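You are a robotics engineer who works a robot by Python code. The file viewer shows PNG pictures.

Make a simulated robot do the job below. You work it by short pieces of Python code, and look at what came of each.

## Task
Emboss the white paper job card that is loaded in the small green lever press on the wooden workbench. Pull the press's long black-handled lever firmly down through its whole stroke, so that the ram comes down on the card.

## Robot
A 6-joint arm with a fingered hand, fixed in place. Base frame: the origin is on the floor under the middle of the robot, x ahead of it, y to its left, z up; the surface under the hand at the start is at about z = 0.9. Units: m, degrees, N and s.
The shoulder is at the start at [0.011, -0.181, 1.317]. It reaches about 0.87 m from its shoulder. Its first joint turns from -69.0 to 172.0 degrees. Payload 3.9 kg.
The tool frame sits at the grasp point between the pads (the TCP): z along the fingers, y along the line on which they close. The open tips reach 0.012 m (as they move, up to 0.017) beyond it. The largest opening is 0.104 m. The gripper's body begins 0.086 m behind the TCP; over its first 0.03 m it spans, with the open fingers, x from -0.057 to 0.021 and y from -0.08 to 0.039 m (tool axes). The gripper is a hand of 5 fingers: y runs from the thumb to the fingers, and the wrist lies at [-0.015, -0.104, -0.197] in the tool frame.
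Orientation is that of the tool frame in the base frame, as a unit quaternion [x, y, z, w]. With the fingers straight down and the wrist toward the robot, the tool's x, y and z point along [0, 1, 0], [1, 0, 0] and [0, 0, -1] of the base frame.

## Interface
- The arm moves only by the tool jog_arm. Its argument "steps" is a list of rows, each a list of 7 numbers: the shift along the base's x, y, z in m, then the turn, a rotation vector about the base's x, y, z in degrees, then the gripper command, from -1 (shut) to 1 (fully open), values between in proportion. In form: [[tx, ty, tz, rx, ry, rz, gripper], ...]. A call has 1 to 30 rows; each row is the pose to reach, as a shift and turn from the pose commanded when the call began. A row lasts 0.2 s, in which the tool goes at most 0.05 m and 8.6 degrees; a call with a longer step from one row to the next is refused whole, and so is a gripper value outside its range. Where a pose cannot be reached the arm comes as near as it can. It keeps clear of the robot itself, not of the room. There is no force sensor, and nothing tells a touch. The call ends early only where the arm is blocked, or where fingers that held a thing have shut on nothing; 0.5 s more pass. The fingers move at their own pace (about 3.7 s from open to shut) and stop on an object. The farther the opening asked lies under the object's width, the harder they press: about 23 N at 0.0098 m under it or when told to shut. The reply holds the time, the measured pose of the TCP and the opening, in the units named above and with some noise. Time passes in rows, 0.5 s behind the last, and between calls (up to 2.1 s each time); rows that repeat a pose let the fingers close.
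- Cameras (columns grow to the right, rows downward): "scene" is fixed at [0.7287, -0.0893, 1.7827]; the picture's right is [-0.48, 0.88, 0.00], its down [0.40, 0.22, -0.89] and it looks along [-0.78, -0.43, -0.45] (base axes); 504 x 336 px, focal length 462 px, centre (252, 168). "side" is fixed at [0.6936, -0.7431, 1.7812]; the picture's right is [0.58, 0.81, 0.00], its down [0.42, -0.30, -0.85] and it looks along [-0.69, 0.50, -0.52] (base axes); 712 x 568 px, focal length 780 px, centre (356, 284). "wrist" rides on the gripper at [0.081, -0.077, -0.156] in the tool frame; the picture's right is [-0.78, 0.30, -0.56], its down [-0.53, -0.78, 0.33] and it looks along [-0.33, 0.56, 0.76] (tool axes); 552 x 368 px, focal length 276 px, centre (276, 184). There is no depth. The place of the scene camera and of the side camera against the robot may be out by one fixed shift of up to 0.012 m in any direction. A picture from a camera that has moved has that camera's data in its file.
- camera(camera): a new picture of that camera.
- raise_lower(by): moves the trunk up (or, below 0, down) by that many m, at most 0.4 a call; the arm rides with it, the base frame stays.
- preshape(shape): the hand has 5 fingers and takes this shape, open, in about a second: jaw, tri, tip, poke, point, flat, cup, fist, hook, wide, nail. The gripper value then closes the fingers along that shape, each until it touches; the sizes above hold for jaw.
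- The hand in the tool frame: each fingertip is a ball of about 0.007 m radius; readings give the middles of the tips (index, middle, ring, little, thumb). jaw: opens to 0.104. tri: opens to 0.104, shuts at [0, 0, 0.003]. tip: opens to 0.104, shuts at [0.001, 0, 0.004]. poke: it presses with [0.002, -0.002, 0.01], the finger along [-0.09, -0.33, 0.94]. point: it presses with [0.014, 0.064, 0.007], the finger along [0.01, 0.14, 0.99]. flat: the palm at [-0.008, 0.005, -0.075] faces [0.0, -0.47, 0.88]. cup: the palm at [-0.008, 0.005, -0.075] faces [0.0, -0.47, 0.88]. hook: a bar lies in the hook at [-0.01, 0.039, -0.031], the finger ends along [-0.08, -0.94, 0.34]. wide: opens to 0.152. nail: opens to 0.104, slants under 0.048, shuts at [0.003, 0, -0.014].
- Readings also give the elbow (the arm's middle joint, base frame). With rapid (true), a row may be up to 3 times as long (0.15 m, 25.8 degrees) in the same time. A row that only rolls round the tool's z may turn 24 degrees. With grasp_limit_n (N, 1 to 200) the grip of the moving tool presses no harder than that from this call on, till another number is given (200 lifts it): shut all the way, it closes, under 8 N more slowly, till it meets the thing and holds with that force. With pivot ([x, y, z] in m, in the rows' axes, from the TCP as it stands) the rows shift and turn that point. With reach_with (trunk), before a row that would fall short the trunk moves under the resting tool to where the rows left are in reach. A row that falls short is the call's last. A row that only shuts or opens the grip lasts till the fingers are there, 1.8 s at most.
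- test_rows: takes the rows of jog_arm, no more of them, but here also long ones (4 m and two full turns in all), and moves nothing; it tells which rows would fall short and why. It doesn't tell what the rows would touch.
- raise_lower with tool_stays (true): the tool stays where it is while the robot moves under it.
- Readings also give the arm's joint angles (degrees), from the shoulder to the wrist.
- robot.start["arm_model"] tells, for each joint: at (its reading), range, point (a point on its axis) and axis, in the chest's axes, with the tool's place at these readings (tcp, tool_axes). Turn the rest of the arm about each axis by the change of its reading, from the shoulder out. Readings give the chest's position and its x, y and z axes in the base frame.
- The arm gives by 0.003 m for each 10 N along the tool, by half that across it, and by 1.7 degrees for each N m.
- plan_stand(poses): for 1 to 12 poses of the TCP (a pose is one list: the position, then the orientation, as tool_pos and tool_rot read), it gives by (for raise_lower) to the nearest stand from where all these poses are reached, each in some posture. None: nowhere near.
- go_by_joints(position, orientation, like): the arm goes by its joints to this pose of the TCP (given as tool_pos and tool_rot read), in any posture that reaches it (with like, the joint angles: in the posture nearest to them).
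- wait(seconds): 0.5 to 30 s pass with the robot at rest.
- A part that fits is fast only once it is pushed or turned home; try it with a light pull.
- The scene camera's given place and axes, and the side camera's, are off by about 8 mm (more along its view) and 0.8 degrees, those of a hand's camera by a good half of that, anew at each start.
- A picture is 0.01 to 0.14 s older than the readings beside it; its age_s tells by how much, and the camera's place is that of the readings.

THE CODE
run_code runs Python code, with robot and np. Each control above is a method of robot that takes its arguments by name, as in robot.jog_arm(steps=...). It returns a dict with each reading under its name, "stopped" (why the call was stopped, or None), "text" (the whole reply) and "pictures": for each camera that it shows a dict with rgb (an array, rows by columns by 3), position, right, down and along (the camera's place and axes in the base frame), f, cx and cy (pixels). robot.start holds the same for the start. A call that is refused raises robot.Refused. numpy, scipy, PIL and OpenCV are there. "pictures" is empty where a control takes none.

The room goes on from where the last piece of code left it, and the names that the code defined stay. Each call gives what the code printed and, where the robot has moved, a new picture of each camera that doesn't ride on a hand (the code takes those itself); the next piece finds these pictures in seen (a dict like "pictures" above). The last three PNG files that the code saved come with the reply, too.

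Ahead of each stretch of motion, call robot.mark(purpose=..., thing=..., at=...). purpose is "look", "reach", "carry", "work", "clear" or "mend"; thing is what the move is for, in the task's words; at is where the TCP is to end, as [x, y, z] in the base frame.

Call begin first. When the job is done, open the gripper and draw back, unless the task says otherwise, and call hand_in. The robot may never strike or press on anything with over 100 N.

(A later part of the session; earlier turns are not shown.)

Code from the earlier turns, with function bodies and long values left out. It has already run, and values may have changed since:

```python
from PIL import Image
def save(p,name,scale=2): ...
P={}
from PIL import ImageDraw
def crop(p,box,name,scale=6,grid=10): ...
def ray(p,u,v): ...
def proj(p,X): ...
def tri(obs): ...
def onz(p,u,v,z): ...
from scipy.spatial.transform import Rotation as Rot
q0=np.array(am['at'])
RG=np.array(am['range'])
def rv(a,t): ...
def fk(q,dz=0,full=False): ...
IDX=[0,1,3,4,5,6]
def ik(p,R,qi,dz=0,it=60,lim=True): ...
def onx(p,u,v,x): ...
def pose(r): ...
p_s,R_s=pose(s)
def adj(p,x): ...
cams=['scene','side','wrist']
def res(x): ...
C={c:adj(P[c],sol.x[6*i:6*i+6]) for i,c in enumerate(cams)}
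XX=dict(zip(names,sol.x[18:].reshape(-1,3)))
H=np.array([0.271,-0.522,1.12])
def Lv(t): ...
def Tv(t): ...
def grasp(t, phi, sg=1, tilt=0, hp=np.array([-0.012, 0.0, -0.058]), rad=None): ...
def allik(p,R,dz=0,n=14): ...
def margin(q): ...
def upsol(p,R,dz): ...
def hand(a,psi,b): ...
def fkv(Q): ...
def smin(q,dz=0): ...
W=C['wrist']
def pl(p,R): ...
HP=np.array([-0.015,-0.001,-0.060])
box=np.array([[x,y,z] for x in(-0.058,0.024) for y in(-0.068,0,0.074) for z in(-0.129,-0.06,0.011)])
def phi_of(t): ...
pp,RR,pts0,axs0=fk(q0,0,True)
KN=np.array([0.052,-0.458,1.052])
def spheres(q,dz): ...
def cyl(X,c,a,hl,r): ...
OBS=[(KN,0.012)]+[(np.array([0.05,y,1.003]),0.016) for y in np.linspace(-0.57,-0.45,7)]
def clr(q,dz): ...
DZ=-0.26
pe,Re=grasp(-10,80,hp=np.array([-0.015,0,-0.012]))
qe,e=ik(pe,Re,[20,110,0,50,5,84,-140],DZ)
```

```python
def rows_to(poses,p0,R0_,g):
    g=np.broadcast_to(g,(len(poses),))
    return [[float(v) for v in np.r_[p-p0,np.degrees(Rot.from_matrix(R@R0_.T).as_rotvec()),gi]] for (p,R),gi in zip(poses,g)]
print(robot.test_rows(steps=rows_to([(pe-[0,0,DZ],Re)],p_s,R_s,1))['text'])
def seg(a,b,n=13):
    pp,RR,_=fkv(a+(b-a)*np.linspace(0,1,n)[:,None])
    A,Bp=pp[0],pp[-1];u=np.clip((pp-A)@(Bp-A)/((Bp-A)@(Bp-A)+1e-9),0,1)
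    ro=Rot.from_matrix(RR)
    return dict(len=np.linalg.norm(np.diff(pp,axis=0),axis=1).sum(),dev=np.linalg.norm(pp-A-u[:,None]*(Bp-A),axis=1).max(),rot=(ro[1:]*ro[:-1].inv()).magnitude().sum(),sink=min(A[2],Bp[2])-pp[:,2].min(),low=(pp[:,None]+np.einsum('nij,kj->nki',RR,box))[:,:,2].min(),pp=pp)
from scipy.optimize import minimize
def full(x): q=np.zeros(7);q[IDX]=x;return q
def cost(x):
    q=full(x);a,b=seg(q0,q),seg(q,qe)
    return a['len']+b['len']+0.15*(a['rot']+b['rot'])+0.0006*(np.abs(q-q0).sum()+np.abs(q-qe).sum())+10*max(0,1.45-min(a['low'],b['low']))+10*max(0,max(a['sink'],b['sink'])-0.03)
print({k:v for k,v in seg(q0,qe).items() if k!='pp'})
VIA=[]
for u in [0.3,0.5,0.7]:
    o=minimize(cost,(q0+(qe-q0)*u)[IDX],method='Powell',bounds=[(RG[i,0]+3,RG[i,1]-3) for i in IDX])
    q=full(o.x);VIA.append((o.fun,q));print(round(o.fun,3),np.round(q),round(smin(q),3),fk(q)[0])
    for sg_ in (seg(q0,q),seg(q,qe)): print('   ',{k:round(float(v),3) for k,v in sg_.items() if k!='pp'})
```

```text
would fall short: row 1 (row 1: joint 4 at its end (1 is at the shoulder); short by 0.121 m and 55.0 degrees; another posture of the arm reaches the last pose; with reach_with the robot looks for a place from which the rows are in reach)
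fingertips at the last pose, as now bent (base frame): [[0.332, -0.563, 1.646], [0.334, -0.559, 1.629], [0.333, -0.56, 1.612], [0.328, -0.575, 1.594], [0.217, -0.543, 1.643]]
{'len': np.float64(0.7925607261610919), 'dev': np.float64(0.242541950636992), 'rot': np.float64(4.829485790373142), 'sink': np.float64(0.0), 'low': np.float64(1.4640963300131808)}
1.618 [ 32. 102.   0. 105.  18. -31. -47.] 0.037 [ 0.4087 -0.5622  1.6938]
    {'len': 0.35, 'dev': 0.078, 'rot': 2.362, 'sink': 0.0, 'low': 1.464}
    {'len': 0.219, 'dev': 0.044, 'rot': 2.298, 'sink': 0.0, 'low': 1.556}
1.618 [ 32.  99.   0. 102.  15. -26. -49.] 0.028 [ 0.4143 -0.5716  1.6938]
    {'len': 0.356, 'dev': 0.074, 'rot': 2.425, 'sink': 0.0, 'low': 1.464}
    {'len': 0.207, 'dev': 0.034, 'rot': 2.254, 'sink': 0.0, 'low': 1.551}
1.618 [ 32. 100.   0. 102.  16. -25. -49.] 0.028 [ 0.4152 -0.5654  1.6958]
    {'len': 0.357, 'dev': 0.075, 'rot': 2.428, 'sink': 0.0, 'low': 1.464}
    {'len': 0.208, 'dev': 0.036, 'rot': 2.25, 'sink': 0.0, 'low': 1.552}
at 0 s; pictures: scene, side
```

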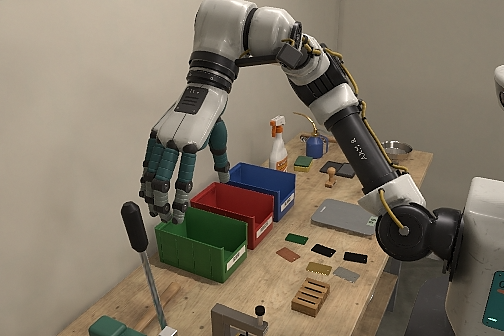

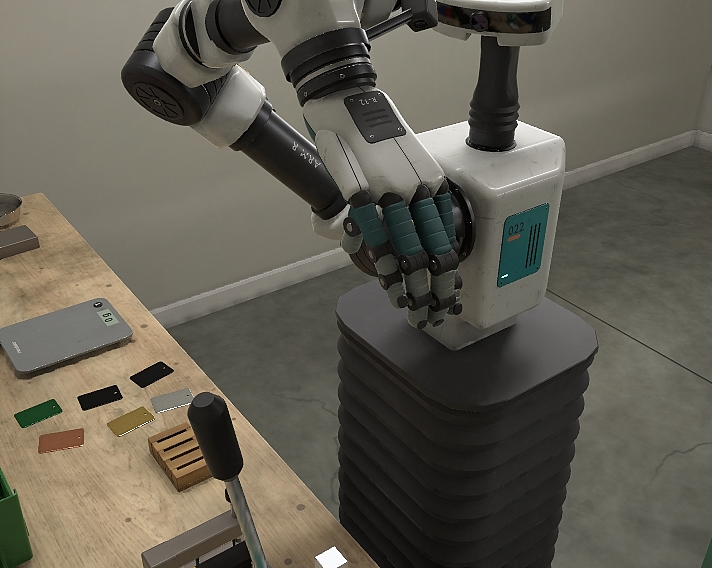

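```python
def gbj(p,R,q):
    return robot.go_by_joints(position=[float(v) for v in p],orientation=[float(v) for v in Rot.from_matrix(R).as_quat()],like=[float(v) for v in q])
qv=VIA[0][1]
robot.mark(purpose='reach',thing="the press's black-handled lever",at=[float(v) for v in pe])
try:
    r=gbj(*fk(qv),qv);print(r['text'],r['stopped'])
    r=gbj(pe-[0,0,DZ],Re,qe);print(r['text'],r['stopped'])
except robot.Refused as ex_: print('refused',ex_)
w1=robot.camera(camera='wrist')['pictures']['wrist'];save(w1,'w.png')
```

```text
refused it found no way there; nothing moved
at 0 s; pictures: scene, side, w.png
```

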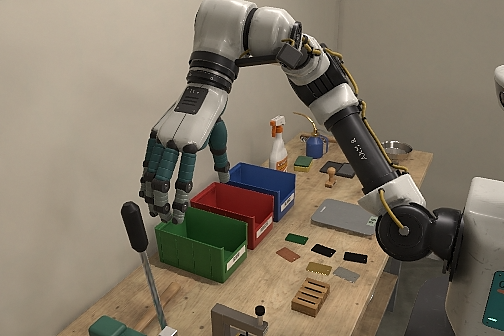

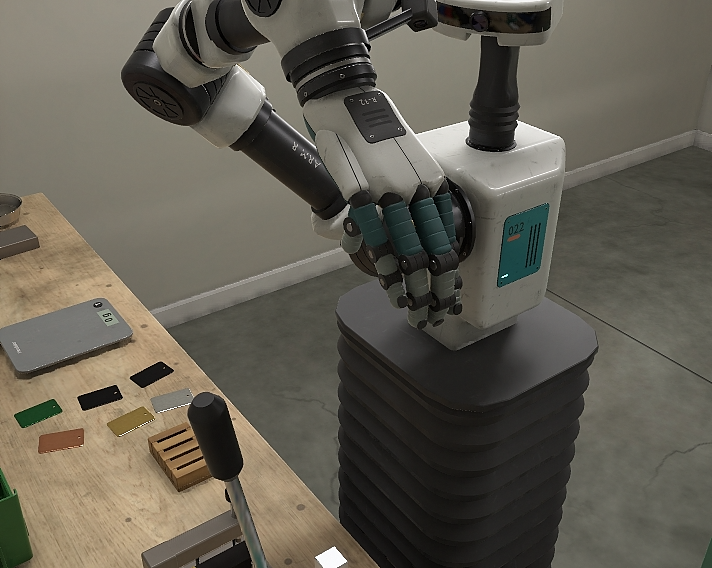

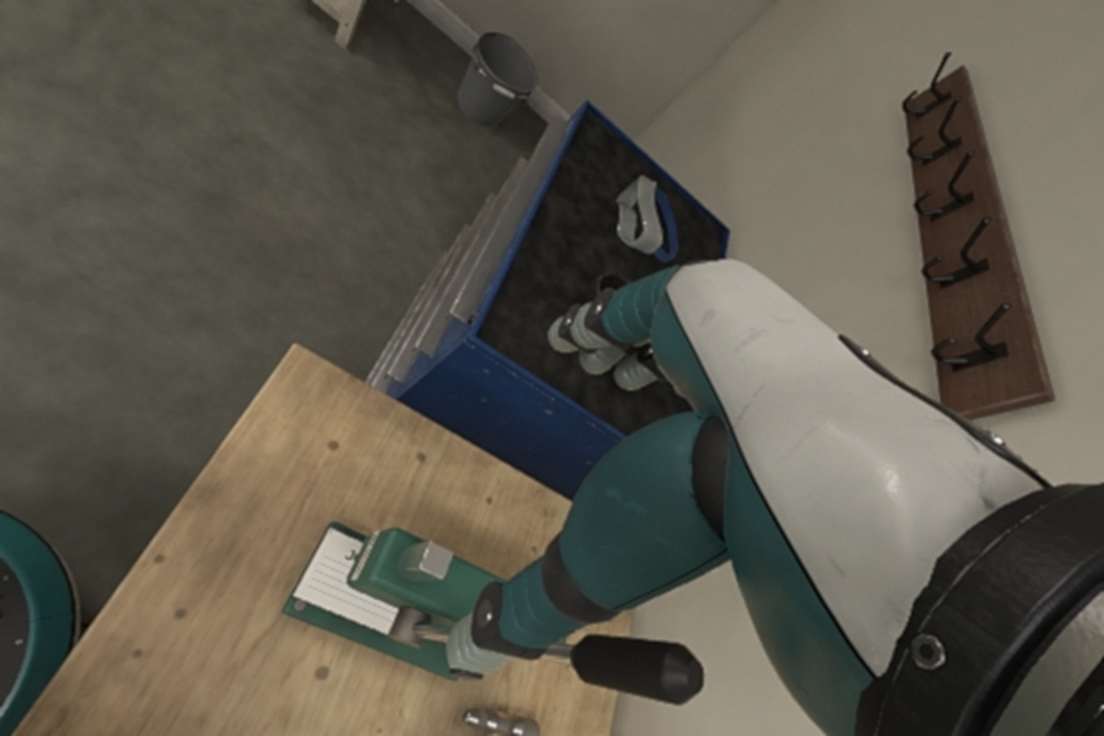

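```python
def jpath(qs,n):
    out=[]
    for a,b,k in zip(qs[:-1],qs[1:],n): out+= [a+(b-a)*u for u in np.linspace(0,1,k+1)[1:]]
    return out
pf0,Rf0=fk(q0)
def fkc(q,dz=0):
    p,R=fk(q,dz);return p+(p_s-pf0),R
for nm,qs in [('leg1',jpath([q0,qv],[20])),('both',jpath([q0,qv,qe],[15,15])),('direct',jpath([q0,qe],[30]))]:
    print(nm,np.round([smin(q) for q in qs],3))
    print(robot.test_rows(steps=rows_to([fkc(q) for q in qs],p_s,R_s,1))['text'])
```

```text
leg1 [0.069 0.065 0.063 0.06  0.059 0.058 0.058 0.058 0.059 0.06  0.062 0.064
 0.067 0.068 0.066 0.061 0.055 0.049 0.043 0.037]
every row is in reach
fingertips at the last pose, as now bent (base frame): [[0.462, -0.548, 1.682], [0.461, -0.537, 1.695], [0.457, -0.524, 1.706], [0.445, -0.502, 1.705], [0.355, -0.59, 1.703]]
both [ 0.068  0.063  0.06   0.058  0.058  0.058  0.059  0.061  0.064  0.067
  0.067  0.061  0.053  0.045  0.037  0.029  0.02   0.008 -0.003 -0.015
 -0.026 -0.034 -0.039 -0.04  -0.04  -0.039 -0.038 -0.036 -0.033 -0.031]
would fall short: row 21 (row 21: joint 2 at its end (1 is at the shoulder); short by 0.004 m and 266.0 degrees; another posture of the arm reaches the last pose; with reach_with the robot looks for a place from which the rows are in reach)
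fingertips at the last pose, as now bent (base frame): [[0.33, -0.567, 1.644], [0.331, -0.563, 1.628], [0.33, -0.564, 1.61], [0.325, -0.579, 1.592], [0.214, -0.547, 1.642]]
direct [ 0.067  0.062  0.057  0.052  0.047  0.042  0.038  0.033  0.028  0.023
  0.017  0.011  0.004 -0.003 -0.011 -0.02  -0.029 -0.039 -0.05  -0.055
 -0.052 -0.048 -0.045 -0.042 -0.04  -0.037 -0.036 -0.034 -0.032 -0.031]
would fall short: row 20 (row 20: joint 4 at its end (1 is at the shoulder); short by 0.012 m and 324.0 degrees; another posture of the arm reaches the last pose; with reach_with the robot looks for a place from which the rows are in reach)
fingertips at the last pose, as now bent (base frame): [[0.33, -0.567, 1.644], [0.331, -0.563, 1.628], [0.33, -0.564, 1.61], [0.325, -0.579, 1.592], [0.214, -0.547, 1.642]]
at 0 s; pictures: scene, side
```

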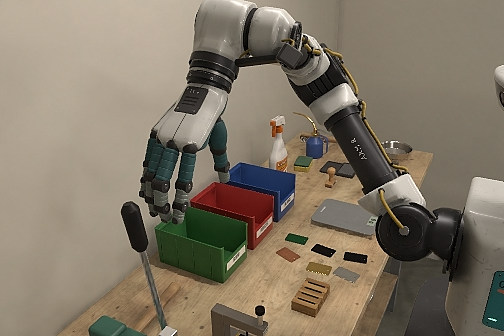

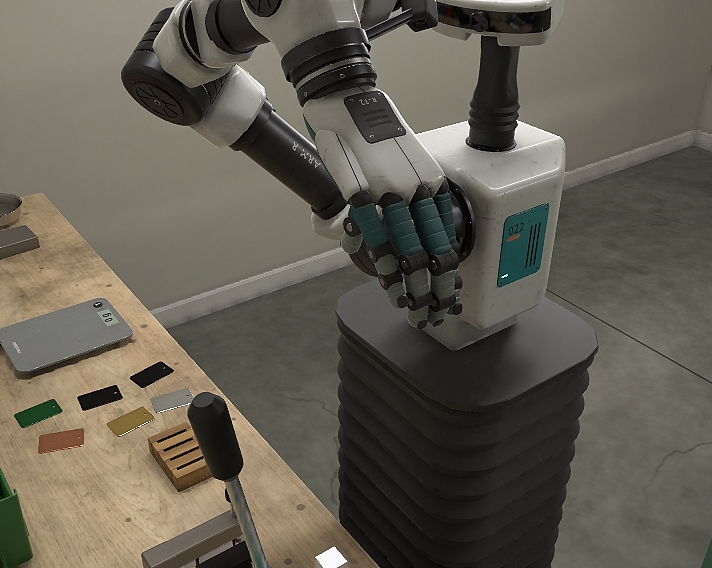

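```python
def rows_to(poses,p0,R0_,g):
    g=np.broadcast_to(g,(len(poses),));out=[];prev=np.zeros(3)
    for (p,R),gi in zip(poses,g):
        v=np.degrees(Rot.from_matrix(R@R0_.T).as_rotvec());n=np.linalg.norm(v)
        if n>1e-6:
            v2=v*(n-360)/n
            if np.linalg.norm(v2-prev)<np.linalg.norm(v-prev):v=v2
        prev=v;out.append([float(x) for x in np.r_[p-p0,v,gi]])
    return out
for nm,qs in [('both',jpath([q0,qv,qe],[15,15])),('direct',jpath([q0,qe],[30]))]:
    rw=rows_to([fkc(q) for q in qs],p_s,R_s,1)
    print(nm,np.round(rw[-1],3),robot.test_rows(steps=rw)['text'])
# how far could the present posture (no wrist flip) go, with the handle lying slanted in the hand?
for dz in [-0.15,-0.2,-0.25,-0.3]:
    for t in [-10,30,70,80,90,100,110]:
        best=None
        for tilt in [0,-10,10,-20,20,-30,-40]:
            for phi in range(40,141,10):
                q,e=ik(*grasp(t,phi,1,tilt,hp=HP),[50,115,0,70+t*0.6,150-t*0.4,-75,60],dz,it=25)
                if e<1e-3 and q[5]<0 and (best is None or margin(q)>best[0]):best=(round(float(margin(q)),1),tilt,phi,np.round(q[IDX]),clr(q,dz))
            if best:break
        print(dz,t,best)
```

```text
both [  -0.023   -0.146    0.165 -257.909   18.799   22.358    1.   ] every row is in reach
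fingertips at the last pose, as now bent (base frame): [[0.33, -0.567, 1.644], [0.331, -0.563, 1.628], [0.33, -0.564, 1.61], [0.325, -0.579, 1.592], [0.214, -0.547, 1.642]]
direct [  -0.023   -0.146    0.165 -257.909   18.799   22.358    1.   ] every row is in reach
fingertips at the last pose, as now bent (base frame): [[0.33, -0.567, 1.644], [0.331, -0.563, 1.628], [0.33, -0.564, 1.61], [0.325, -0.579, 1.592], [0.214, -0.547, 1.642]]
-0.15 -10 (2.0, 0, 110, array([  65.,   84.,   53.,  162., -110.,   57.]), 0.058)
-0.15 30 (5.3, 10, 110, array([ 42., 110.,  97., 159., -94.,  34.]), 0.145)
-0.15 70 (5.7, 0, 120, array([  53.,   80.,  134.,  131., -109.,   66.]), 0.04)
-0.15 80 (5.2, -10, 120, array([ 29., 115., 139., 137., -73.,  43.]), 0.166)
-0.15 90 (4.9, -20, 130, array([ 32.,  88., 139., 128., -97.,  57.]), 0.042)
-0.15 100 (7.5, -30, 140, array([  27.,   77.,  137.,  126., -107.,   59.]), -0.003)
-0.15 110 (6.9, -40, 140, array([ 11.,  90., 137., 121., -91.,  47.]), 0.048)
-0.2 -10 (8.2, 20, 80, array([ 48., 106.,  67., 156., -87.,  42.]), 0.085)
-0.2 30 (1.7, 0, 100, array([ 46., 112.,  95., 162., -85.,  40.]), 0.109)
-0.2 70 (6.5, 0, 110, array([ 30., 140., 128., 158., -66.,  24.]), 0.213)
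-0.2 80 (4.7, -10, 110, array([ 51.,  91., 139., 128., -94.,  62.]), 0.023)
-0.2 90 (4.6, -20, 120, array([ 42.,  90., 139., 129., -95.,  60.]), 0.015)
-0.2 100 (5.9, -30, 130, array([ 34.,  87., 138., 129., -98.,  57.]), 0.001)
-0.2 110 (2.1, -30, 130, array([  9., 125., 142., 130., -65.,  40.]), 0.153)
-0.25 -10 (7.7, 10, 70, array([ 47., 110.,  70., 156., -74.,  53.]), 0.066)
-0.25 30 (12.7, 0, 80, array([ 52., 116., 102., 151., -69.,  50.]), 0.091)
-0.25 70 (10.2, 0, 90, array([ 43., 137., 133., 147., -57.,  36.]), 0.174)
-0.25 80 (5.9, -10, 100, array([  66.,   78.,  138.,  123., -106.,   72.]), -0.012)
-0.25 90 (5.1, -20, 110, array([  56.,   83.,  139.,  127., -102.,   68.]), -0.012)
-0.25 100 (5.7, -30, 120, array([ 44.,  89., 138., 130., -98.,  61.]), -0.014)
-0.25 110 (4.1, -30, 130, array([  9., 143., 135., 150., -62.,  23.]), 0.184)
-0.3 -10 (37.0, 0, 40, array([ 57., 110.,  92., 112., -55., 100.]), 0.043)
-0.3 30 (25.5, 0, 50, array([ 61., 114., 118., 112., -54.,  83.]), 0.063)
-0.3 70 (4.9, 0, 70, array([ 53., 131., 139., 126., -49.,  54.]), 0.128)
-0.3 80 (3.7, -10, 80, array([ 50., 131., 140., 133., -52.,  50.]), 0.127)
-0.3 90 (0.8, -10, 90, array([ 40., 146., 141., 144., -47.,  34.]), 0.179)
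-0.3 100 (1.2, -20, 100, array([ 36., 137., 143., 138., -55.,  38.]), 0.141)
-0.3 110 (3.3, -30, 120, array([ 20., 144., 135., 151., -62.,  24.]), 0.154)
at 0 s; pictures: scene, side
```

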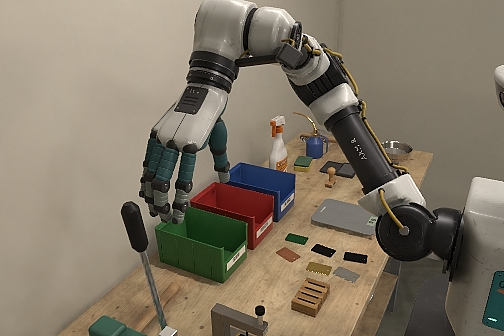

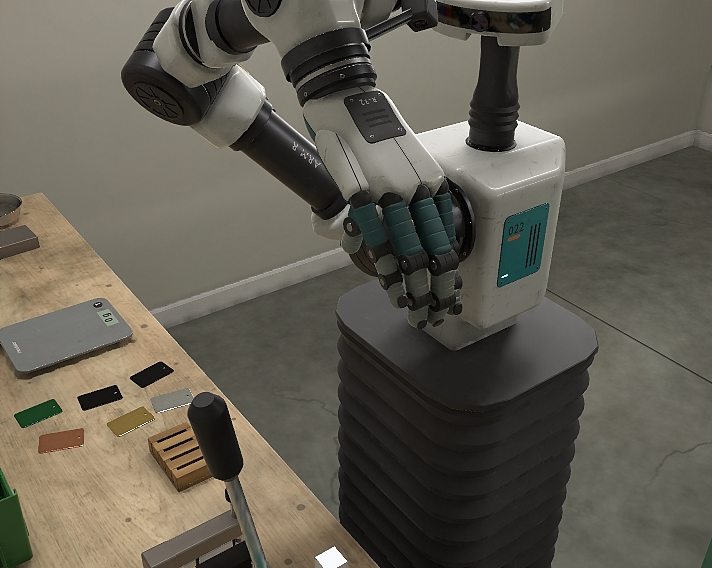

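```python
print([ (np.round(q[IDX]),round(smin(q),3)) for q in allik(pe,Re,DZ,80)])
from scipy.interpolate import CubicSpline
cs=CubicSpline([0,0.5,1],[q0,qv,qe],bc_type='natural')
us=np.linspace(0,1,401);pp,RR,_=fkv(cs(us));ro=Rot.from_matrix(RR)
dr=np.degrees((ro[1:]*ro[:-1].inv()).magnitude());dp=np.linalg.norm(np.diff(pp,axis=0),axis=1)
sarc=np.r_[0,np.cumsum(np.maximum(dr/8.0,dp/0.045))];print(dr.sum(),dp.sum(),sarc[-1])
def samp(n): return [cs(u) for u in np.interp(np.linspace(0,sarc[-1],n+1)[1:],sarc,us)]
qs=samp(30);print(robot.test_rows(steps=rows_to([fkc(q) for q in qs[:-1]]+[(pe-[0,0,DZ],Re)],p_s,R_s,1))['text'])
QS=samp(35)
for i,q in enumerate(QS): print(i,np.round(q[IDX]),round(smin(q),3),np.round(fkc(q)[0],2))
print('lowest hand point',(pp[:,None]+np.einsum('nij,kj->nki',RR,box))[:,:,2].min(),'camera',(pp+RR@np.array([0.081,-0.077,-0.156]))[:,2].min())
```

```text
[(array([ 121.,   66.,   23.,  -98.,  115., -133.]), np.float64(0.024)), (array([  15.,  108.,   39.,    8.,   93., -149.]), np.float64(-0.031)), (array([  13.,  120.,   32., -162.,  -97.,   41.]), np.float64(0.023)), (array([ 110.,   70.,   53.,  104., -110.,   75.]), np.float64(-0.029))]
267.1666368735274 0.5607798043550145 33.39582960919092
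every row is in reach
fingertips at the last pose, as now bent (base frame): [[0.332, -0.563, 1.646], [0.334, -0.559, 1.629], [0.333, -0.56, 1.612], [0.328, -0.575, 1.594], [0.217, -0.543, 1.643]]
0 [ 33. 136. 107. 128. -72.   9.] 0.068 [ 0.3  -0.44  1.47]
1 [ 33. 133. 108. 120. -71.   6.] 0.065 [ 0.32 -0.47  1.48]
2 [ 33. 130. 109. 112. -69.   3.] 0.062 [ 0.33 -0.49  1.48]
3 [ 33. 128. 110. 104. -68.   0.] 0.06 [ 0.34 -0.51  1.49]
4 [ 34. 125. 110.  96. -67.  -2.] 0.059 [ 0.35 -0.52  1.5 ]
5 [ 34. 123. 111.  88. -65.  -5.] 0.059 [ 0.36 -0.54  1.51]
6 [ 34. 121. 111.  81. -64.  -8.] 0.059 [ 0.37 -0.55  1.53]
7 [ 34. 118. 112.  74. -62. -11.] 0.06 [ 0.37 -0.56  1.54]
8 [ 34. 116. 112.  67. -60. -14.] 0.061 [ 0.38 -0.57  1.56]
9 [ 34. 114. 112.  60. -58. -17.] 0.061 [ 0.39 -0.57  1.58]
10 [ 34. 112. 112.  53. -55. -21.] 0.061 [ 0.39 -0.58  1.6 ]
11 [ 34. 110. 111.  47. -52. -24.] 0.061 [ 0.4  -0.58  1.61]
12 [ 34. 108. 111.  40. -49. -28.] 0.058 [ 0.4  -0.58  1.63]
13 [ 34. 106. 110.  35. -46. -32.] 0.055 [ 0.4  -0.58  1.65]
14 [ 33. 105. 109.  30. -42. -36.] 0.051 [ 0.4  -0.57  1.66]
15 [ 33. 103. 108.  25. -38. -40.] 0.046 [ 0.4  -0.57  1.67]
16 [ 33. 102. 106.  20. -34. -45.] 0.04 [ 0.4  -0.57  1.69]
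17 [ 32. 101. 104.  17. -29. -50.] 0.034 [ 0.41 -0.57  1.7 ]
18 [ 32. 101. 102.  13. -24. -54.] 0.028 [ 0.41 -0.56  1.7 ]
19 [ 31. 100.  99.  11. -18. -59.] 0.021 [ 0.41 -0.56  1.71]
20 [ 30. 100.  96.   9. -13. -65.] 0.013 [ 0.42 -0.56  1.71]
21 [ 29. 100.  93.   7.  -6. -70.] 0.005 [ 0.42 -0.56  1.71]
22 [ 29. 100.  90.   5.  -0. -75.] -0.003 [ 0.42 -0.56  1.71]
23 [ 28. 100.  87.   4.   7. -81.] -0.011 [ 0.43 -0.56  1.71]
24 [ 27. 100.  83.   3.  14. -87.] -0.019 [ 0.43 -0.56  1.71]
25 [ 26. 101.  79.   3.  21. -93.] -0.026 [ 0.42 -0.56  1.7 ]
26 [ 25. 101.  75.   3.  29. -99.] -0.031 [ 0.42 -0.56  1.7 ]
27 [  23.  102.   71.    3.   36. -105.] -0.035 [ 0.41 -0.56  1.69]
28 [  22.  102.   66.    3.   44. -111.] -0.037 [ 0.4  -0.56  1.68]
29 [  21.  103.   62.    4.   53. -118.] -0.038 [ 0.39 -0.56  1.68]
30 [  20.  104.   57.    4.   61. -124.] -0.037 [ 0.37 -0.56  1.67]
31 [  19.  105.   52.    5.   69. -131.] -0.037 [ 0.35 -0.56  1.66]
32 [  17.  106.   48.    6.   77. -137.] -0.035 [ 0.32 -0.56  1.65]
33 [  16.  107.   43.    7.   85. -143.] -0.033 [ 0.3  -0.56  1.65]
34 [  15.  108.   39.    8.   93. -149.] -0.031 [ 0.27 -0.56  1.64]
lowest hand point 1.456907999502932 camera 1.526854257582987
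at 0 s; pictures: scene, side
```

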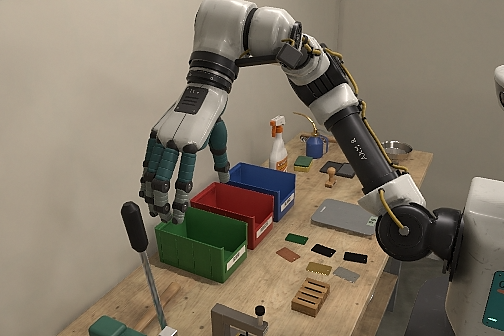

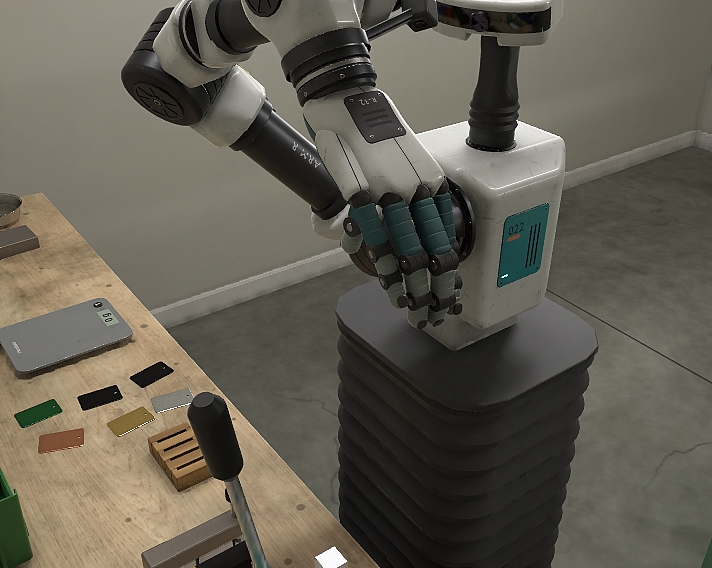

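```python
qs=samp(24)
ext=[(pe-[0,0,DZ],Re)]+[(lambda a:(a[0]-[0,0,DZ],a[1]))(grasp(t,ph,hp=HP)) for t,ph in [(-10,95),(20,95),(50,95),(80,95),(105,95)]]
print(robot.test_rows(steps=rows_to([fkc(q) for q in qs[:-1]]+ext,p_s,R_s,1))['text'])
Wt={k:(R_s.T@(W[k]-(p_s if k=='position' else 0)) if k in('position','right','down','along') else W[k]) for k in W if k!='rgb'}
def wcam(p,R,rgb=None):
    c={k:(R@Wt[k]+(p if k=='position' else 0) if k in('position','right','down','along') else Wt[k]) for k in Wt};c['rgb']=rgb;return c
for i in range(0,35,2):
    c=wcam(*fkc(QS[i]));print(i,np.round(c['position'],2),np.round(proj(c,H)),np.round(proj(c,[0.311,-0.487,0.98])),round((H-c['position'])@c['along'],2))
```

```text
would fall short: row 29 (row 29: the arm can't take that pose from this posture; short by 0.108 m and 312.0 degrees; another posture of the arm reaches the last pose; with reach_with the robot looks for a place from which the rows are in reach)
fingertips at the last pose, as now bent (base frame): [[0.326, -0.279, 1.246], [0.327, -0.296, 1.25], [0.327, -0.312, 1.258], [0.327, -0.321, 1.28], [0.21, -0.282, 1.259]]
0 [ 0.22 -0.35  1.62] [158. 314.] [128. 284.] 0.45
2 [ 0.23 -0.37  1.59] [ 44. 311.] [ 10. 271.] 0.36
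4 [ 0.23 -0.39  1.57] [-133.  297.] [-179.  238.] 0.26
6 [ 0.24 -0.41  1.55] [-528.  252.] [-623.  138.] 0.14
8 [ 0.25 -0.43  1.54] [-3486.  -162.] [-4954.  -984.] 0.03
10 [ 0.26 -0.45  1.53] [1708.  601.] [1612.  764.] -0.08
12 [ 0.27 -0.48  1.53] [809. 488.] [793. 572.] -0.17
14 [ 0.28 -0.5   1.53] [536. 469.] [526. 531.] -0.24
16 [ 0.28 -0.53  1.54] [375. 471.] [362. 525.] -0.28
18 [ 0.29 -0.56  1.55] [238. 482.] [220. 536.] -0.3
20 [ 0.29 -0.6   1.57] [ 88. 499.] [ 58. 561.] -0.27
22 [ 0.29 -0.63  1.59] [-123.  522.] [-185.  603.] -0.22
24 [ 0.29 -0.66  1.61] [-541.  559.] [-719.  696.] -0.15
26 [ 0.29 -0.68  1.63] [-2359.   698.] [-4389.  1331.] -0.05
28 [ 0.27 -0.7   1.65] [3362.  261.] [2497.  130.] 0.05
30 [ 0.25 -0.71  1.67] [1256.  411.] [1180.  349.] 0.15
32 [ 0.21 -0.72  1.68] [830. 427.] [820. 398.] 0.25
34 [ 0.17 -0.71  1.69] [637. 422.] [641. 410.] 0.33
at 0 s; pictures: scene, side
```

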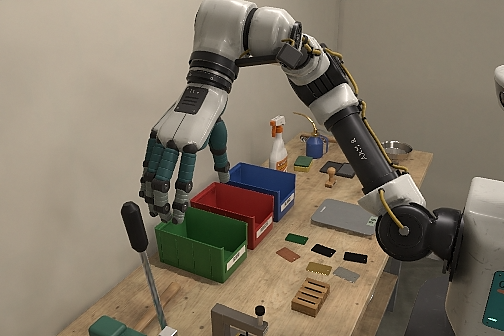

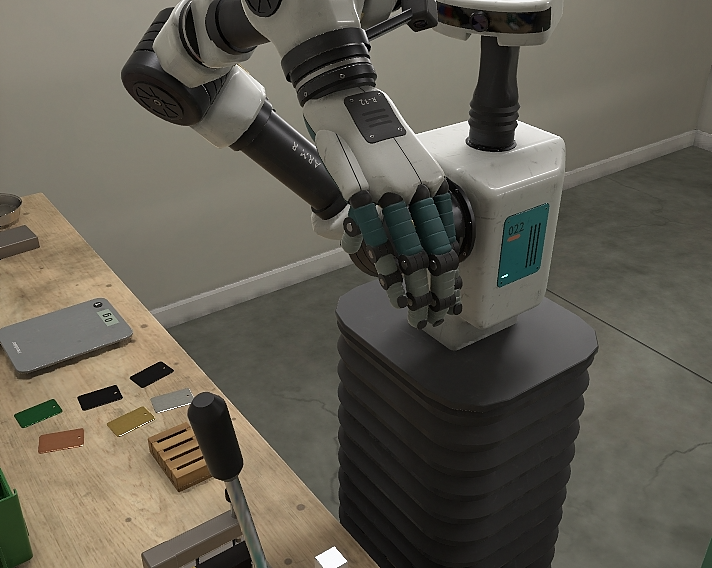

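```python
CMD=[p_s.copy(),R_s.copy()]
def jog(poses,g,**kw):
    r=robot.jog_arm(steps=rows_to(poses,CMD[0],CMD[1],g),**kw)
    CMD[0],CMD[1]=poses[-1][0].copy(),poses[-1][1].copy()
    p,R=pose(r)
    print('stopped',r['stopped'],'| err',p-CMD[0],np.round(np.degrees(Rot.from_matrix(R@CMD[1].T).as_rotvec()),2),'| q',r['joint angles'],'| open',r['opening'],'chest',r['chest position'])
    return r
robot.mark(purpose='reach',thing="the press's black-handled lever",at=[float(v) for v in pe])
r=jog([fkc(q) for q in QS[:16]],1)
rest=[fkc(q) for q in QS[16:]];dd=pe-[0,0,DZ]-rest[-1][0]
rest=[(p+dd*(i+1)/len(rest),R) for i,(p,R) in enumerate(rest)];rest[-1]=(pe-[0,0,DZ],Re)
t=robot.test_rows(steps=rows_to(rest,CMD[0],CMD[1],1))['text'];print(t)
if r['stopped'] is None and t.startswith('every row'):
    r=jog(rest,1);print(r['text'])
```

```text
stopped None | err [-0.0002 -0.0003  0.0004] [0.03 0.05 0.15] | q [33.5, 103.2, 0.0, 107.8, 25.1, -38.5, -41.1] | open 0.1037 chest [-0.0294, -0.0062, 1.316]
every row is in reach
fingertips at the last pose, as now bent (base frame): [[0.332, -0.563, 1.646], [0.334, -0.559, 1.629], [0.333, -0.56, 1.612], [0.328, -0.575, 1.594], [0.217, -0.543, 1.643]]
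stopped None | err [0.0013 0.0023 0.0011] [ 0.03  0.05 -0.02] | q [17.4, 107.5, 0.0, 41.8, 5.9, 90.8, -148.3] | open 0.1038 chest [-0.0289, -0.0056, 1.3167]
clock: 9.0
tool_pos: [0.2744, -0.5536, 1.6412]
tool_rot: [0.5, 0.405, 0.579, -0.5]
opening: 0.1038
shape: jaw
fingertips: [[0.0065, 0.0575, 0.0027], [-0.0116, 0.0589, 0.0041], [-0.0279, 0.0593, 0.0003], [-0.0434, 0.0574, -0.0193], [-0.0002, -0.0589, 0.0017]]
joint angles: [17.4, 107.5, 0.0, 41.8, 5.9, 90.8, -148.3]
elbow: [0.0101, -0.496, 1.4223]
joints allow a turn about the tool's z of: [10.0, -30.0]
trunk travel left (down, up): [-0.419, 0.038]
chest position: [-0.0289, -0.0056, 1.3167]
chest axes: [[1.0, 0.0, -0.0041], [0.0, 1.0, 0.0049], [0.0041, -0.0049, 1.0]]
at 9 s; pictures: scene, side
```

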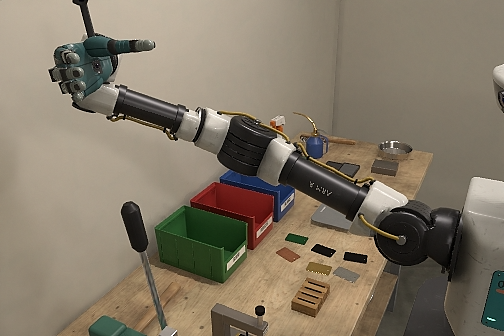

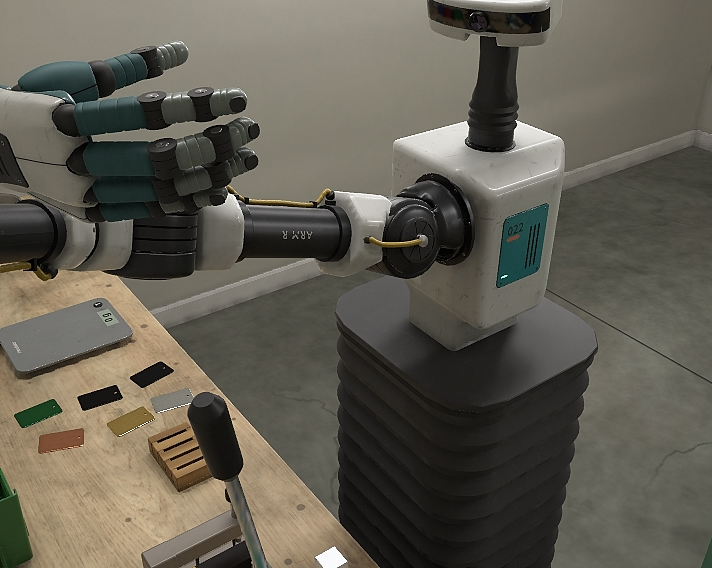

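```python
def snap():
    out={}
    for c in cams:
        rr=robot.camera(camera=c);out[c]=rr['pictures'][c]
    return out
def cal(S,r):
    o={c:dict(C[c],rgb=S[c]['rgb']) for c in ['scene','side']};o['wrist']=wcam(*pose(r),S['wrist']['rgb']);return o
def mark(c,box_,name,scale,Xs,grid=10):
    im=crop(c,box_,name,scale,grid);d=ImageDraw.Draw(im)
    for X,rad in Xs:
        X=np.array(X);u=(proj(c,X)-box_[:2])*scale;z=(X-c['position'])@c['along']
        if z<=0: continue
        rr=max(rad*c['f']/z*scale,2);d.ellipse([u[0]-rr,u[1]-rr,u[0]+rr,u[1]+rr],outline='red')
    im.save(name)
r1=r;S1=snap();K=cal(S1,r1);p,R=pose(r1)
Xs=[(p+R@t,0.007) for t in r1['fingertips']]+[(p+R@[-0.008,0.005,-0.075],0.002),(KN,0.011)]
mark(K['scene'],(35,10,175,125),'a.png',8,Xs)
mark(K['side'],(0,30,280,230),'b.png',5,Xs)
mark(K['wrist'],(0,0,552,368),'c.png',2,Xs,50)
print(clr(np.array(r1['joint angles']),DZ))
```

```text
0.032
at 9 s; pictures: a.png, b.png, c.png
```

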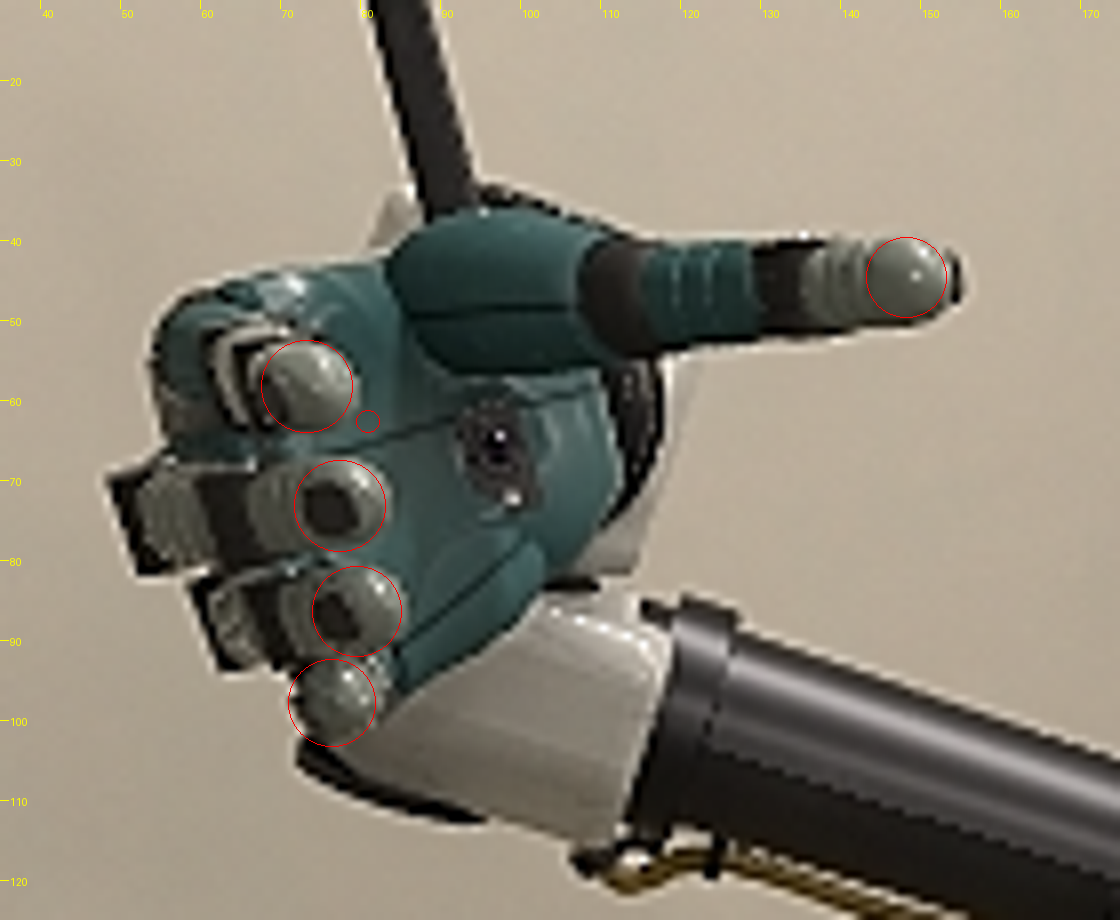

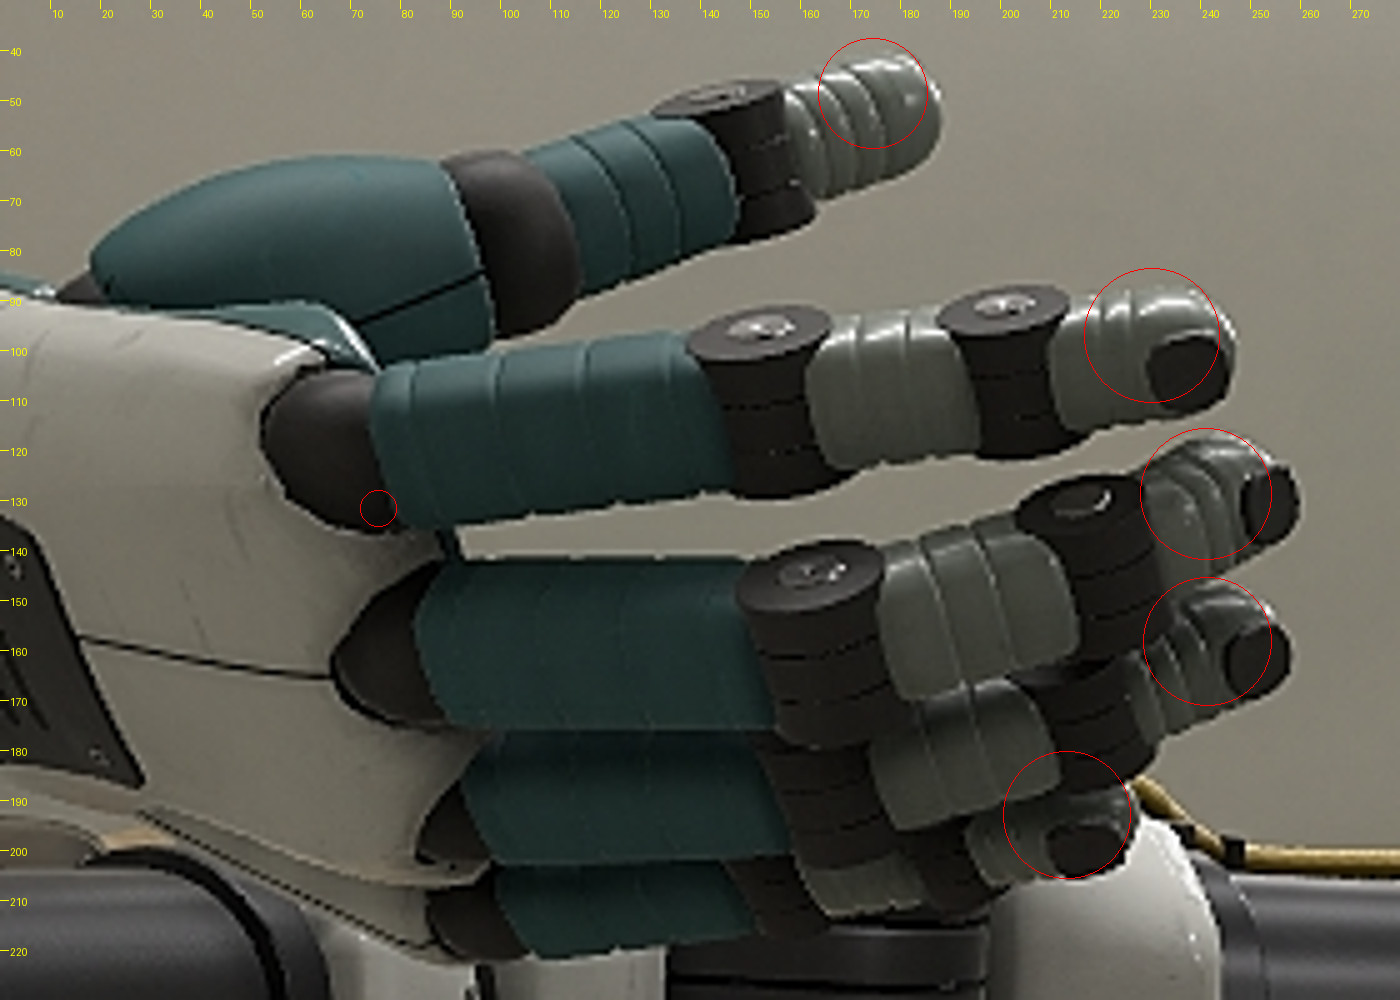

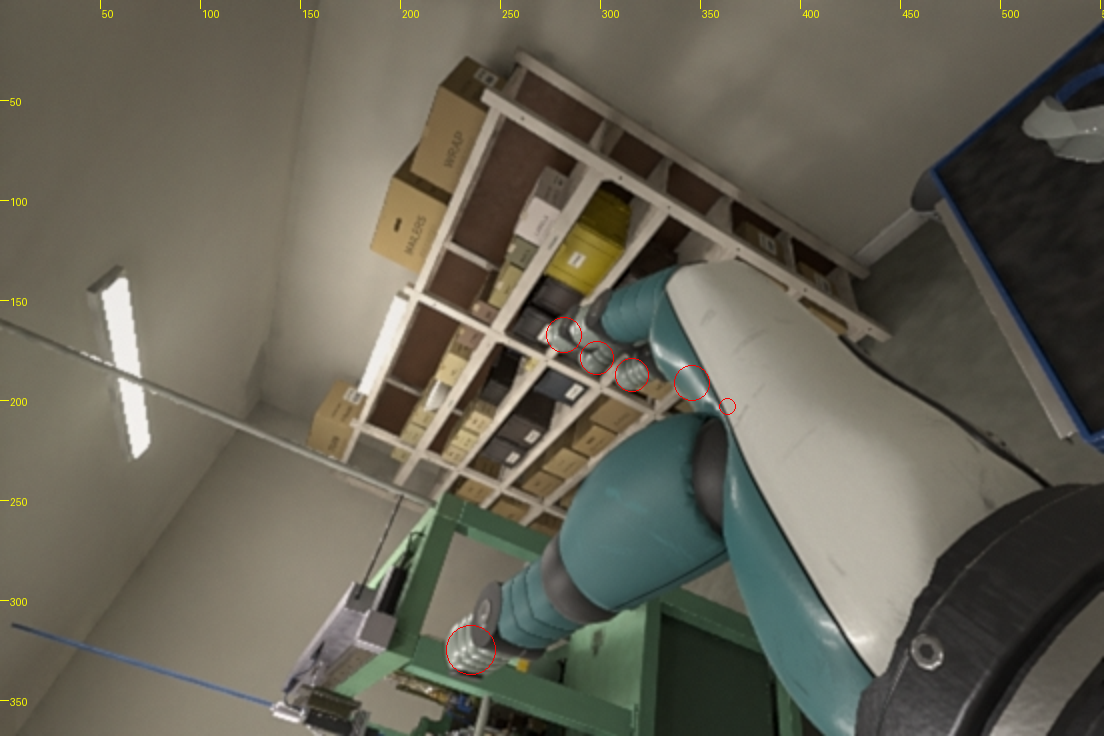

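```python
def totool(X): return R.T@(X-p)
def ontoolx(c,u,v,x):
    o,d=ray(c,u,v);o=totool(o);d=R.T@d;return o+d*(x-o[0])/d[0]
X,e=tri([(K['scene'],112,46),(K['side'],99,77),(K['wrist'],289,289)]);print('thumb MCP',totool(X),e)
X,e=tri([(K['scene'],134,45),(K['side'],147,62),(K['wrist'],254,313)]);print('thumb IP',totool(X),e)
print('thumb base',ontoolx(K['wrist'],356,238,0.003),ontoolx(K['wrist'],322,255,0.003))
print('thenar inner edge',[ontoolx(K['wrist'],u,v,0.0) for u,v in [(335,208),(305,224),(285,256)]])
print('index caps',ontoolx(K['side'],152,96,0.016),ontoolx(K['wrist'],299.5,154,0.016),totool(tri([(K['side'],152,96),(K['wrist'],299.5,154)])[0]),totool(tri([(K['side'],201,91),(K['wrist'],284.5,160.5)])[0]))
print('index knuckle',totool(tri([(K['side'],72,119),(K['scene'],62,55)])[0]))
robot.mark(purpose='reach',thing="the press's black-handled lever",at=[float(v) for v in pe])
r=robot.raise_lower(by=DZ);print(r['text'],r['stopped'])
r2=r;S2=snap();K=cal(S2,r2);p,R=pose(r2)
Xs=[(XX['top'],0.008),(KN,0.011)]
mark(K['wrist'],(0,0,552,368),'c.png',2,Xs,50)
```

```text
thumb MCP [ 0.0043 -0.0393 -0.0506] [array([2.4, 0.5]), array([-1.9, -2.7]), array([ 4. , -6.2])]
thumb IP [ 0.001  -0.0512 -0.0188] [array([0.9, 0.8]), array([-1.2, -2.9]), array([ 1.9, -2.1])]
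thumb base [ 0.003  -0.0222 -0.0842] [ 0.003  -0.0269 -0.0653]
thenar inner edge [array([ 0.    ,  0.0009, -0.0637]), array([ 0.    , -0.0027, -0.0407]), array([ 0.    , -0.0208, -0.0297])]
index caps [ 0.016   0.0495 -0.0349] [ 0.016   0.042  -0.0374] [ 0.0144  0.0451 -0.0343] [ 0.0126  0.0534 -0.0106]
index knuckle [ 0.0083  0.0288 -0.0752]
clock: 12.8
tool_pos: [0.2757, -0.5546, 1.3819]
tool_rot: [0.5, 0.403, 0.581, -0.5]
opening: 0.1038
shape: jaw
fingertips: [[0.0065, 0.0575, 0.0027], [-0.0116, 0.0589, 0.0041], [-0.0279, 0.0593, 0.0003], [-0.0434, 0.0574, -0.0193], [-0.0002, -0.0589, 0.0017]]
joint angles: [42.4, 107.0, 0.0, 40.1, -2.7, 95.6, -140.9]
elbow: [0.0514, -0.4962, 1.1397]
trunk travel left (down, up): [-0.159, 0.298]
chest position: [0.0313, -0.0043, 1.0487]
chest axes: [[0.9732, 0.001, -0.23], [0.0001, 1.0, 0.0047], [0.23, -0.0046, 0.9732]] None
at 13 s; pictures: scene, side, c.png
```

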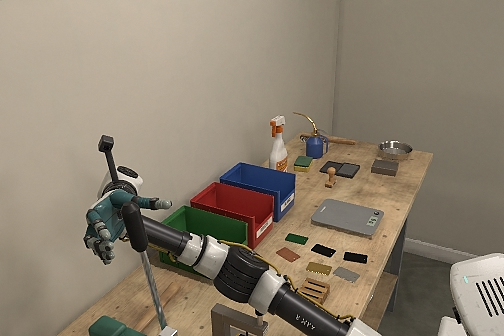

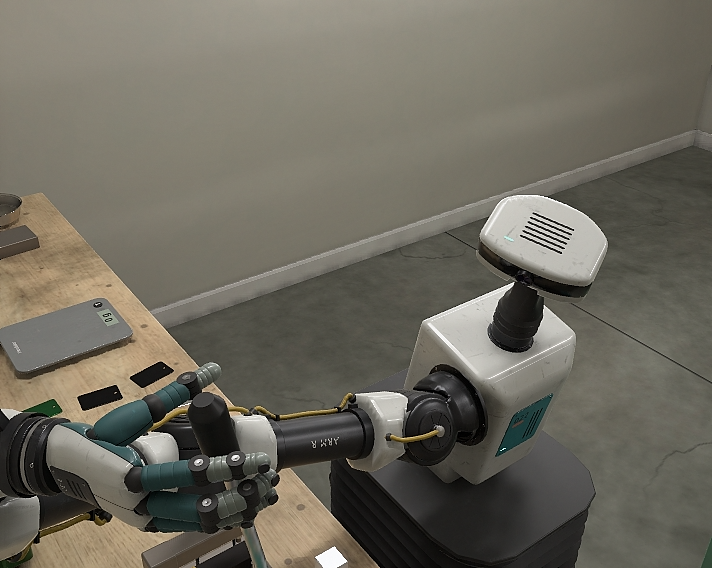

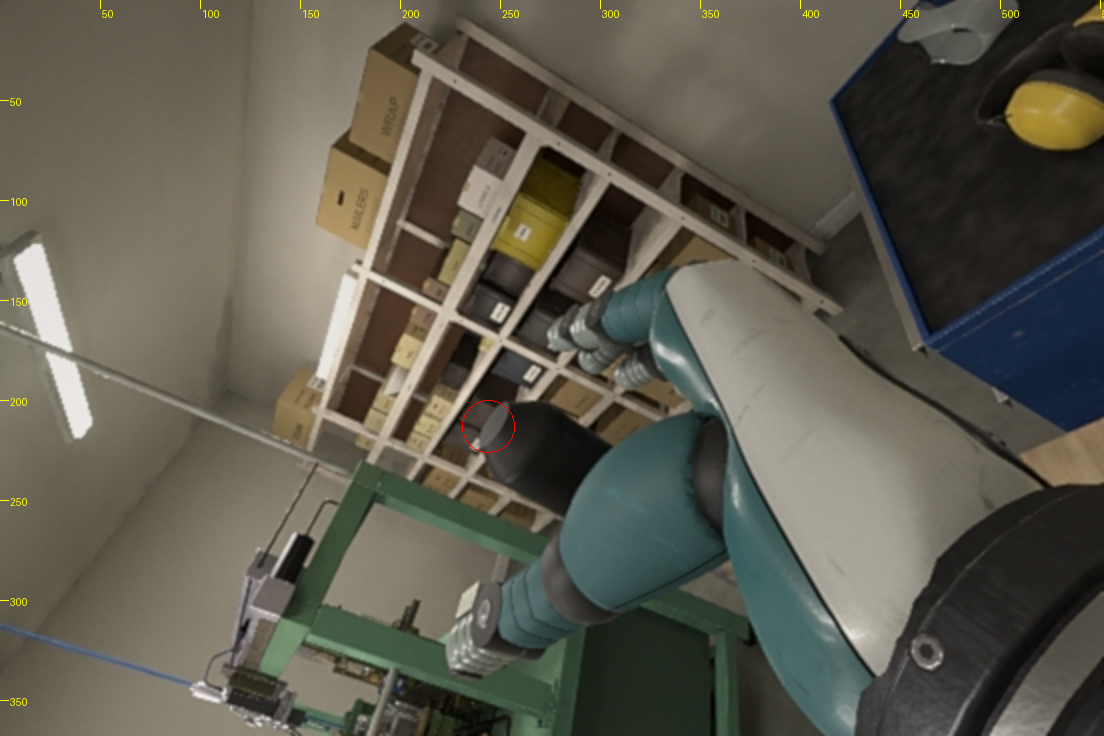

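```python
CP=np.array(r2['chest position']);CR=Rot.from_matrix(np.array(r2['chest axes']).T).as_matrix()
qn=np.array(r2['joint angles']);print(fk(qn)[0]-p,clr(qn,0),smin(qn))
a=crop(C['scene'],(200,240,300,336),'a.png',7);b=crop(K['scene'],(200,240,300,336),'b.png',7)
im=Image.new('RGB',(a.width*2,a.height));im.paste(a,(0,0));im.paste(b,(a.width,0));im.save('ab.png')
import os;os.remove('a.png');os.remove('b.png')
HP=np.array([-0.015,0.006,-0.052])
for ph in [85,90,95,100,105]:
    q=qn;print('phi',ph)
    for t in [-10,10,30,50,70,80,90,100,110]:
        q,e=ik(*grasp(t,ph,hp=HP),q,0);f=fk(q,0,True);print('  ',t,np.round(q[IDX]),round(e,4),round(smin(q),3),clr(q,0),np.round(f[2][3],2))
```

```text
[0.0015 0.0072 0.0021] 0.004 -0.03310895051257014
phi 85
   -10 [  51.  104.   49.   -7.   93. -137.] 0.0001 -0.037 -0.01 [ 0.05 -0.5   1.12]
   10 [  59.  107.   65.  -20.   91. -140.] 0.0 -0.051 -0.002 [ 0.03 -0.5   1.13]
   30 [  65.  108.   82.  -31.   89. -141.] 0.0 -0.06 0.003 [ 0.01 -0.5   1.13]
   50 [  69.  109.  100.  -43.   88. -141.] 0.0 -0.058 0.004 [ 0.   -0.49  1.12]
   70 [  72.  107.  117.  -55.   89. -139.] 0.0 -0.045 -0.004 [ 0.   -0.5   1.12]
   80 [  74.  104.  126.  -62.   92. -138.] 0.0001 -0.034 -0.012 [ 0.02 -0.5   1.11]
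   90 [  75.   98.  135.  -70.   98. -135.] 0.0 -0.019 -0.012 [ 0.04 -0.51  1.09]
   100 [  78.   83.  143.  -80.  115. -132.] 0.0044 -0.0 -0.005 [ 0.12 -0.51  1.05]
   110 [  64.  102.  144.  -83.   98. -135.] 0.0645 -0.013 -0.012 [ 0.04 -0.5   1.11]
phi 90
   -10 [  43.  106.   46.    3.   98. -141.] 0.0 -0.037 0.0 [ 0.05 -0.5   1.13]
   10 [  53.  109.   63.  -13.   95. -143.] 0.0 -0.054 0.007 [ 0.03 -0.49  1.14]
   30 [  60.  110.   80.  -25.   92. -145.] 0.0 -0.065 0.013 [ 0.01 -0.49  1.14]
   50 [  65.  111.   98.  -37.   90. -145.] 0.0 -0.066 0.017 [-0.   -0.49  1.14]
   70 [  68.  111.  115.  -50.   89. -143.] 0.0 -0.055 0.015 [-0.01 -0.49  1.13]
   80 [  68.  110.  124.  -57.   90. -142.] 0.0001 -0.045 0.01 [-0.   -0.49  1.13]
   90 [  68.  107.  133.  -65.   92. -140.] 0.0001 -0.033 -0.001 [ 0.01 -0.5   1.12]
   100 [  68.  101.  141.  -75.   98. -137.] 0.0 -0.018 -0.012 [ 0.04 -0.51  1.1 ]
   110 [  69.   87.  144.  -86.  115. -135.] 0.0264 -0.0 -0.012 [ 0.1  -0.51  1.05]
phi 95
   -10 [  35.  108.   42.   12.  103. -144.] 0.0 -0.035 0.012 [ 0.06 -0.5   1.15]
   10 [  47.  110.   60.   -6.   99. -147.] 0.0 -0.055 0.017 [ 0.03 -0.49  1.15]
   30 [  55.  112.   78.  -20.   95. -148.] 0.0 -0.069 0.023 [ 0.01 -0.49  1.15]
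   50 [  60.  114.   96.  -33.   92. -149.] 0.0 -0.073 0.029 [-0.01 -0.48  1.15]
   70 [  63.  115.  113.  -46.   89. -147.] 0.0 -0.064 0.031 [-0.01 -0.48  1.15]
   80 [  64.  114.  122.  -53.   89. -146.] 0.0 -0.055 0.03 [-0.01 -0.48  1.15]
   90 [  63.  114.  130.  -61.   89. -143.] 0.0001 -0.043 0.027 [-0.01 -0.48  1.15]
   100 [  61.  112.  139.  -70.   91. -141.] 0.0001 -0.031 0.018 [ 0.   -0.49  1.14]
   110 [  59.  106.  144.  -81.   98. -137.] 0.0154 -0.017 -0.006 [ 0.03 -0.5   1.12]
phi 100
   -10 [  26.  110.   38.   22.  109. -146.] 0.0 -0.031 0.024 [ 0.08 -0.49  1.16]
   10 [  42.  112.   57.    0.  104. -150.] 0.0 -0.056 0.027 [ 0.04 -0.49  1.16]
   30 [  51.  114.   76.  -15.   99. -152.] 0.0 -0.072 0.033 [ 0.01 -0.48  1.17]
   50 [  56.  116.   94.  -28.   94. -152.] 0.0 -0.079 0.039 [-0.01 -0.48  1.17]
   70 [  59.  118.  111.  -42.   91. -151.] 0.0 -0.072 0.045 [-0.02 -0.47  1.17]
   80 [  59.  118.  120.  -49.   89. -149.] 0.0 -0.063 0.047 [-0.02 -0.47  1.17]
   90 [  58.  118.  129.  -57.   88. -147.] 0.0001 -0.053 0.048 [-0.02 -0.47  1.17]
   100 [  56.  118.  137.  -66.   87. -144.] 0.0 -0.041 0.048 [-0.01 -0.47  1.17]
   110 [  52.  117.  144.  -77.   88. -139.] 0.001 -0.028 0.045 [ 0.   -0.48  1.18]
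phi 105
   -10 [  16.  113.   34.   33.  115. -148.] 0.0081 -0.025 0.037 [ 0.1  -0.49  1.17]
   10 [  36.  114.   55.    6.  109. -153.] 0.0001 -0.056 0.036 [ 0.05 -0.48  1.18]
   30 [  46.  116.   73.  -11.  103. -155.] 0.0 -0.075 0.042 [ 0.02 -0.48  1.18]
   50 [  52.  118.   92.  -25.   97. -155.] 0.0 -0.084 0.049 [-0.   -0.47  1.18]
   70 [  55.  120.  110.  -38.   92. -154.] 0.0 -0.079 0.057 [-0.02 -0.47  1.18]
   80 [  55.  121.  118.  -45.   90. -152.] 0.0 -0.071 0.061 [-0.02 -0.46  1.19]
   90 [  54.  122.  127.  -53.   88. -150.] 0.0001 -0.061 0.065 [-0.02 -0.46  1.19]
   100 [  52.  123.  135.  -62.   86. -146.] 0.0001 -0.05 0.069 [-0.02 -0.46  1.2 ]
   110 [  47.  124.  142.  -73.   84. -141.] 0.0 -0.037 0.075 [-0.01 -0.45  1.21]
at 13 s; pictures: ab.png
```

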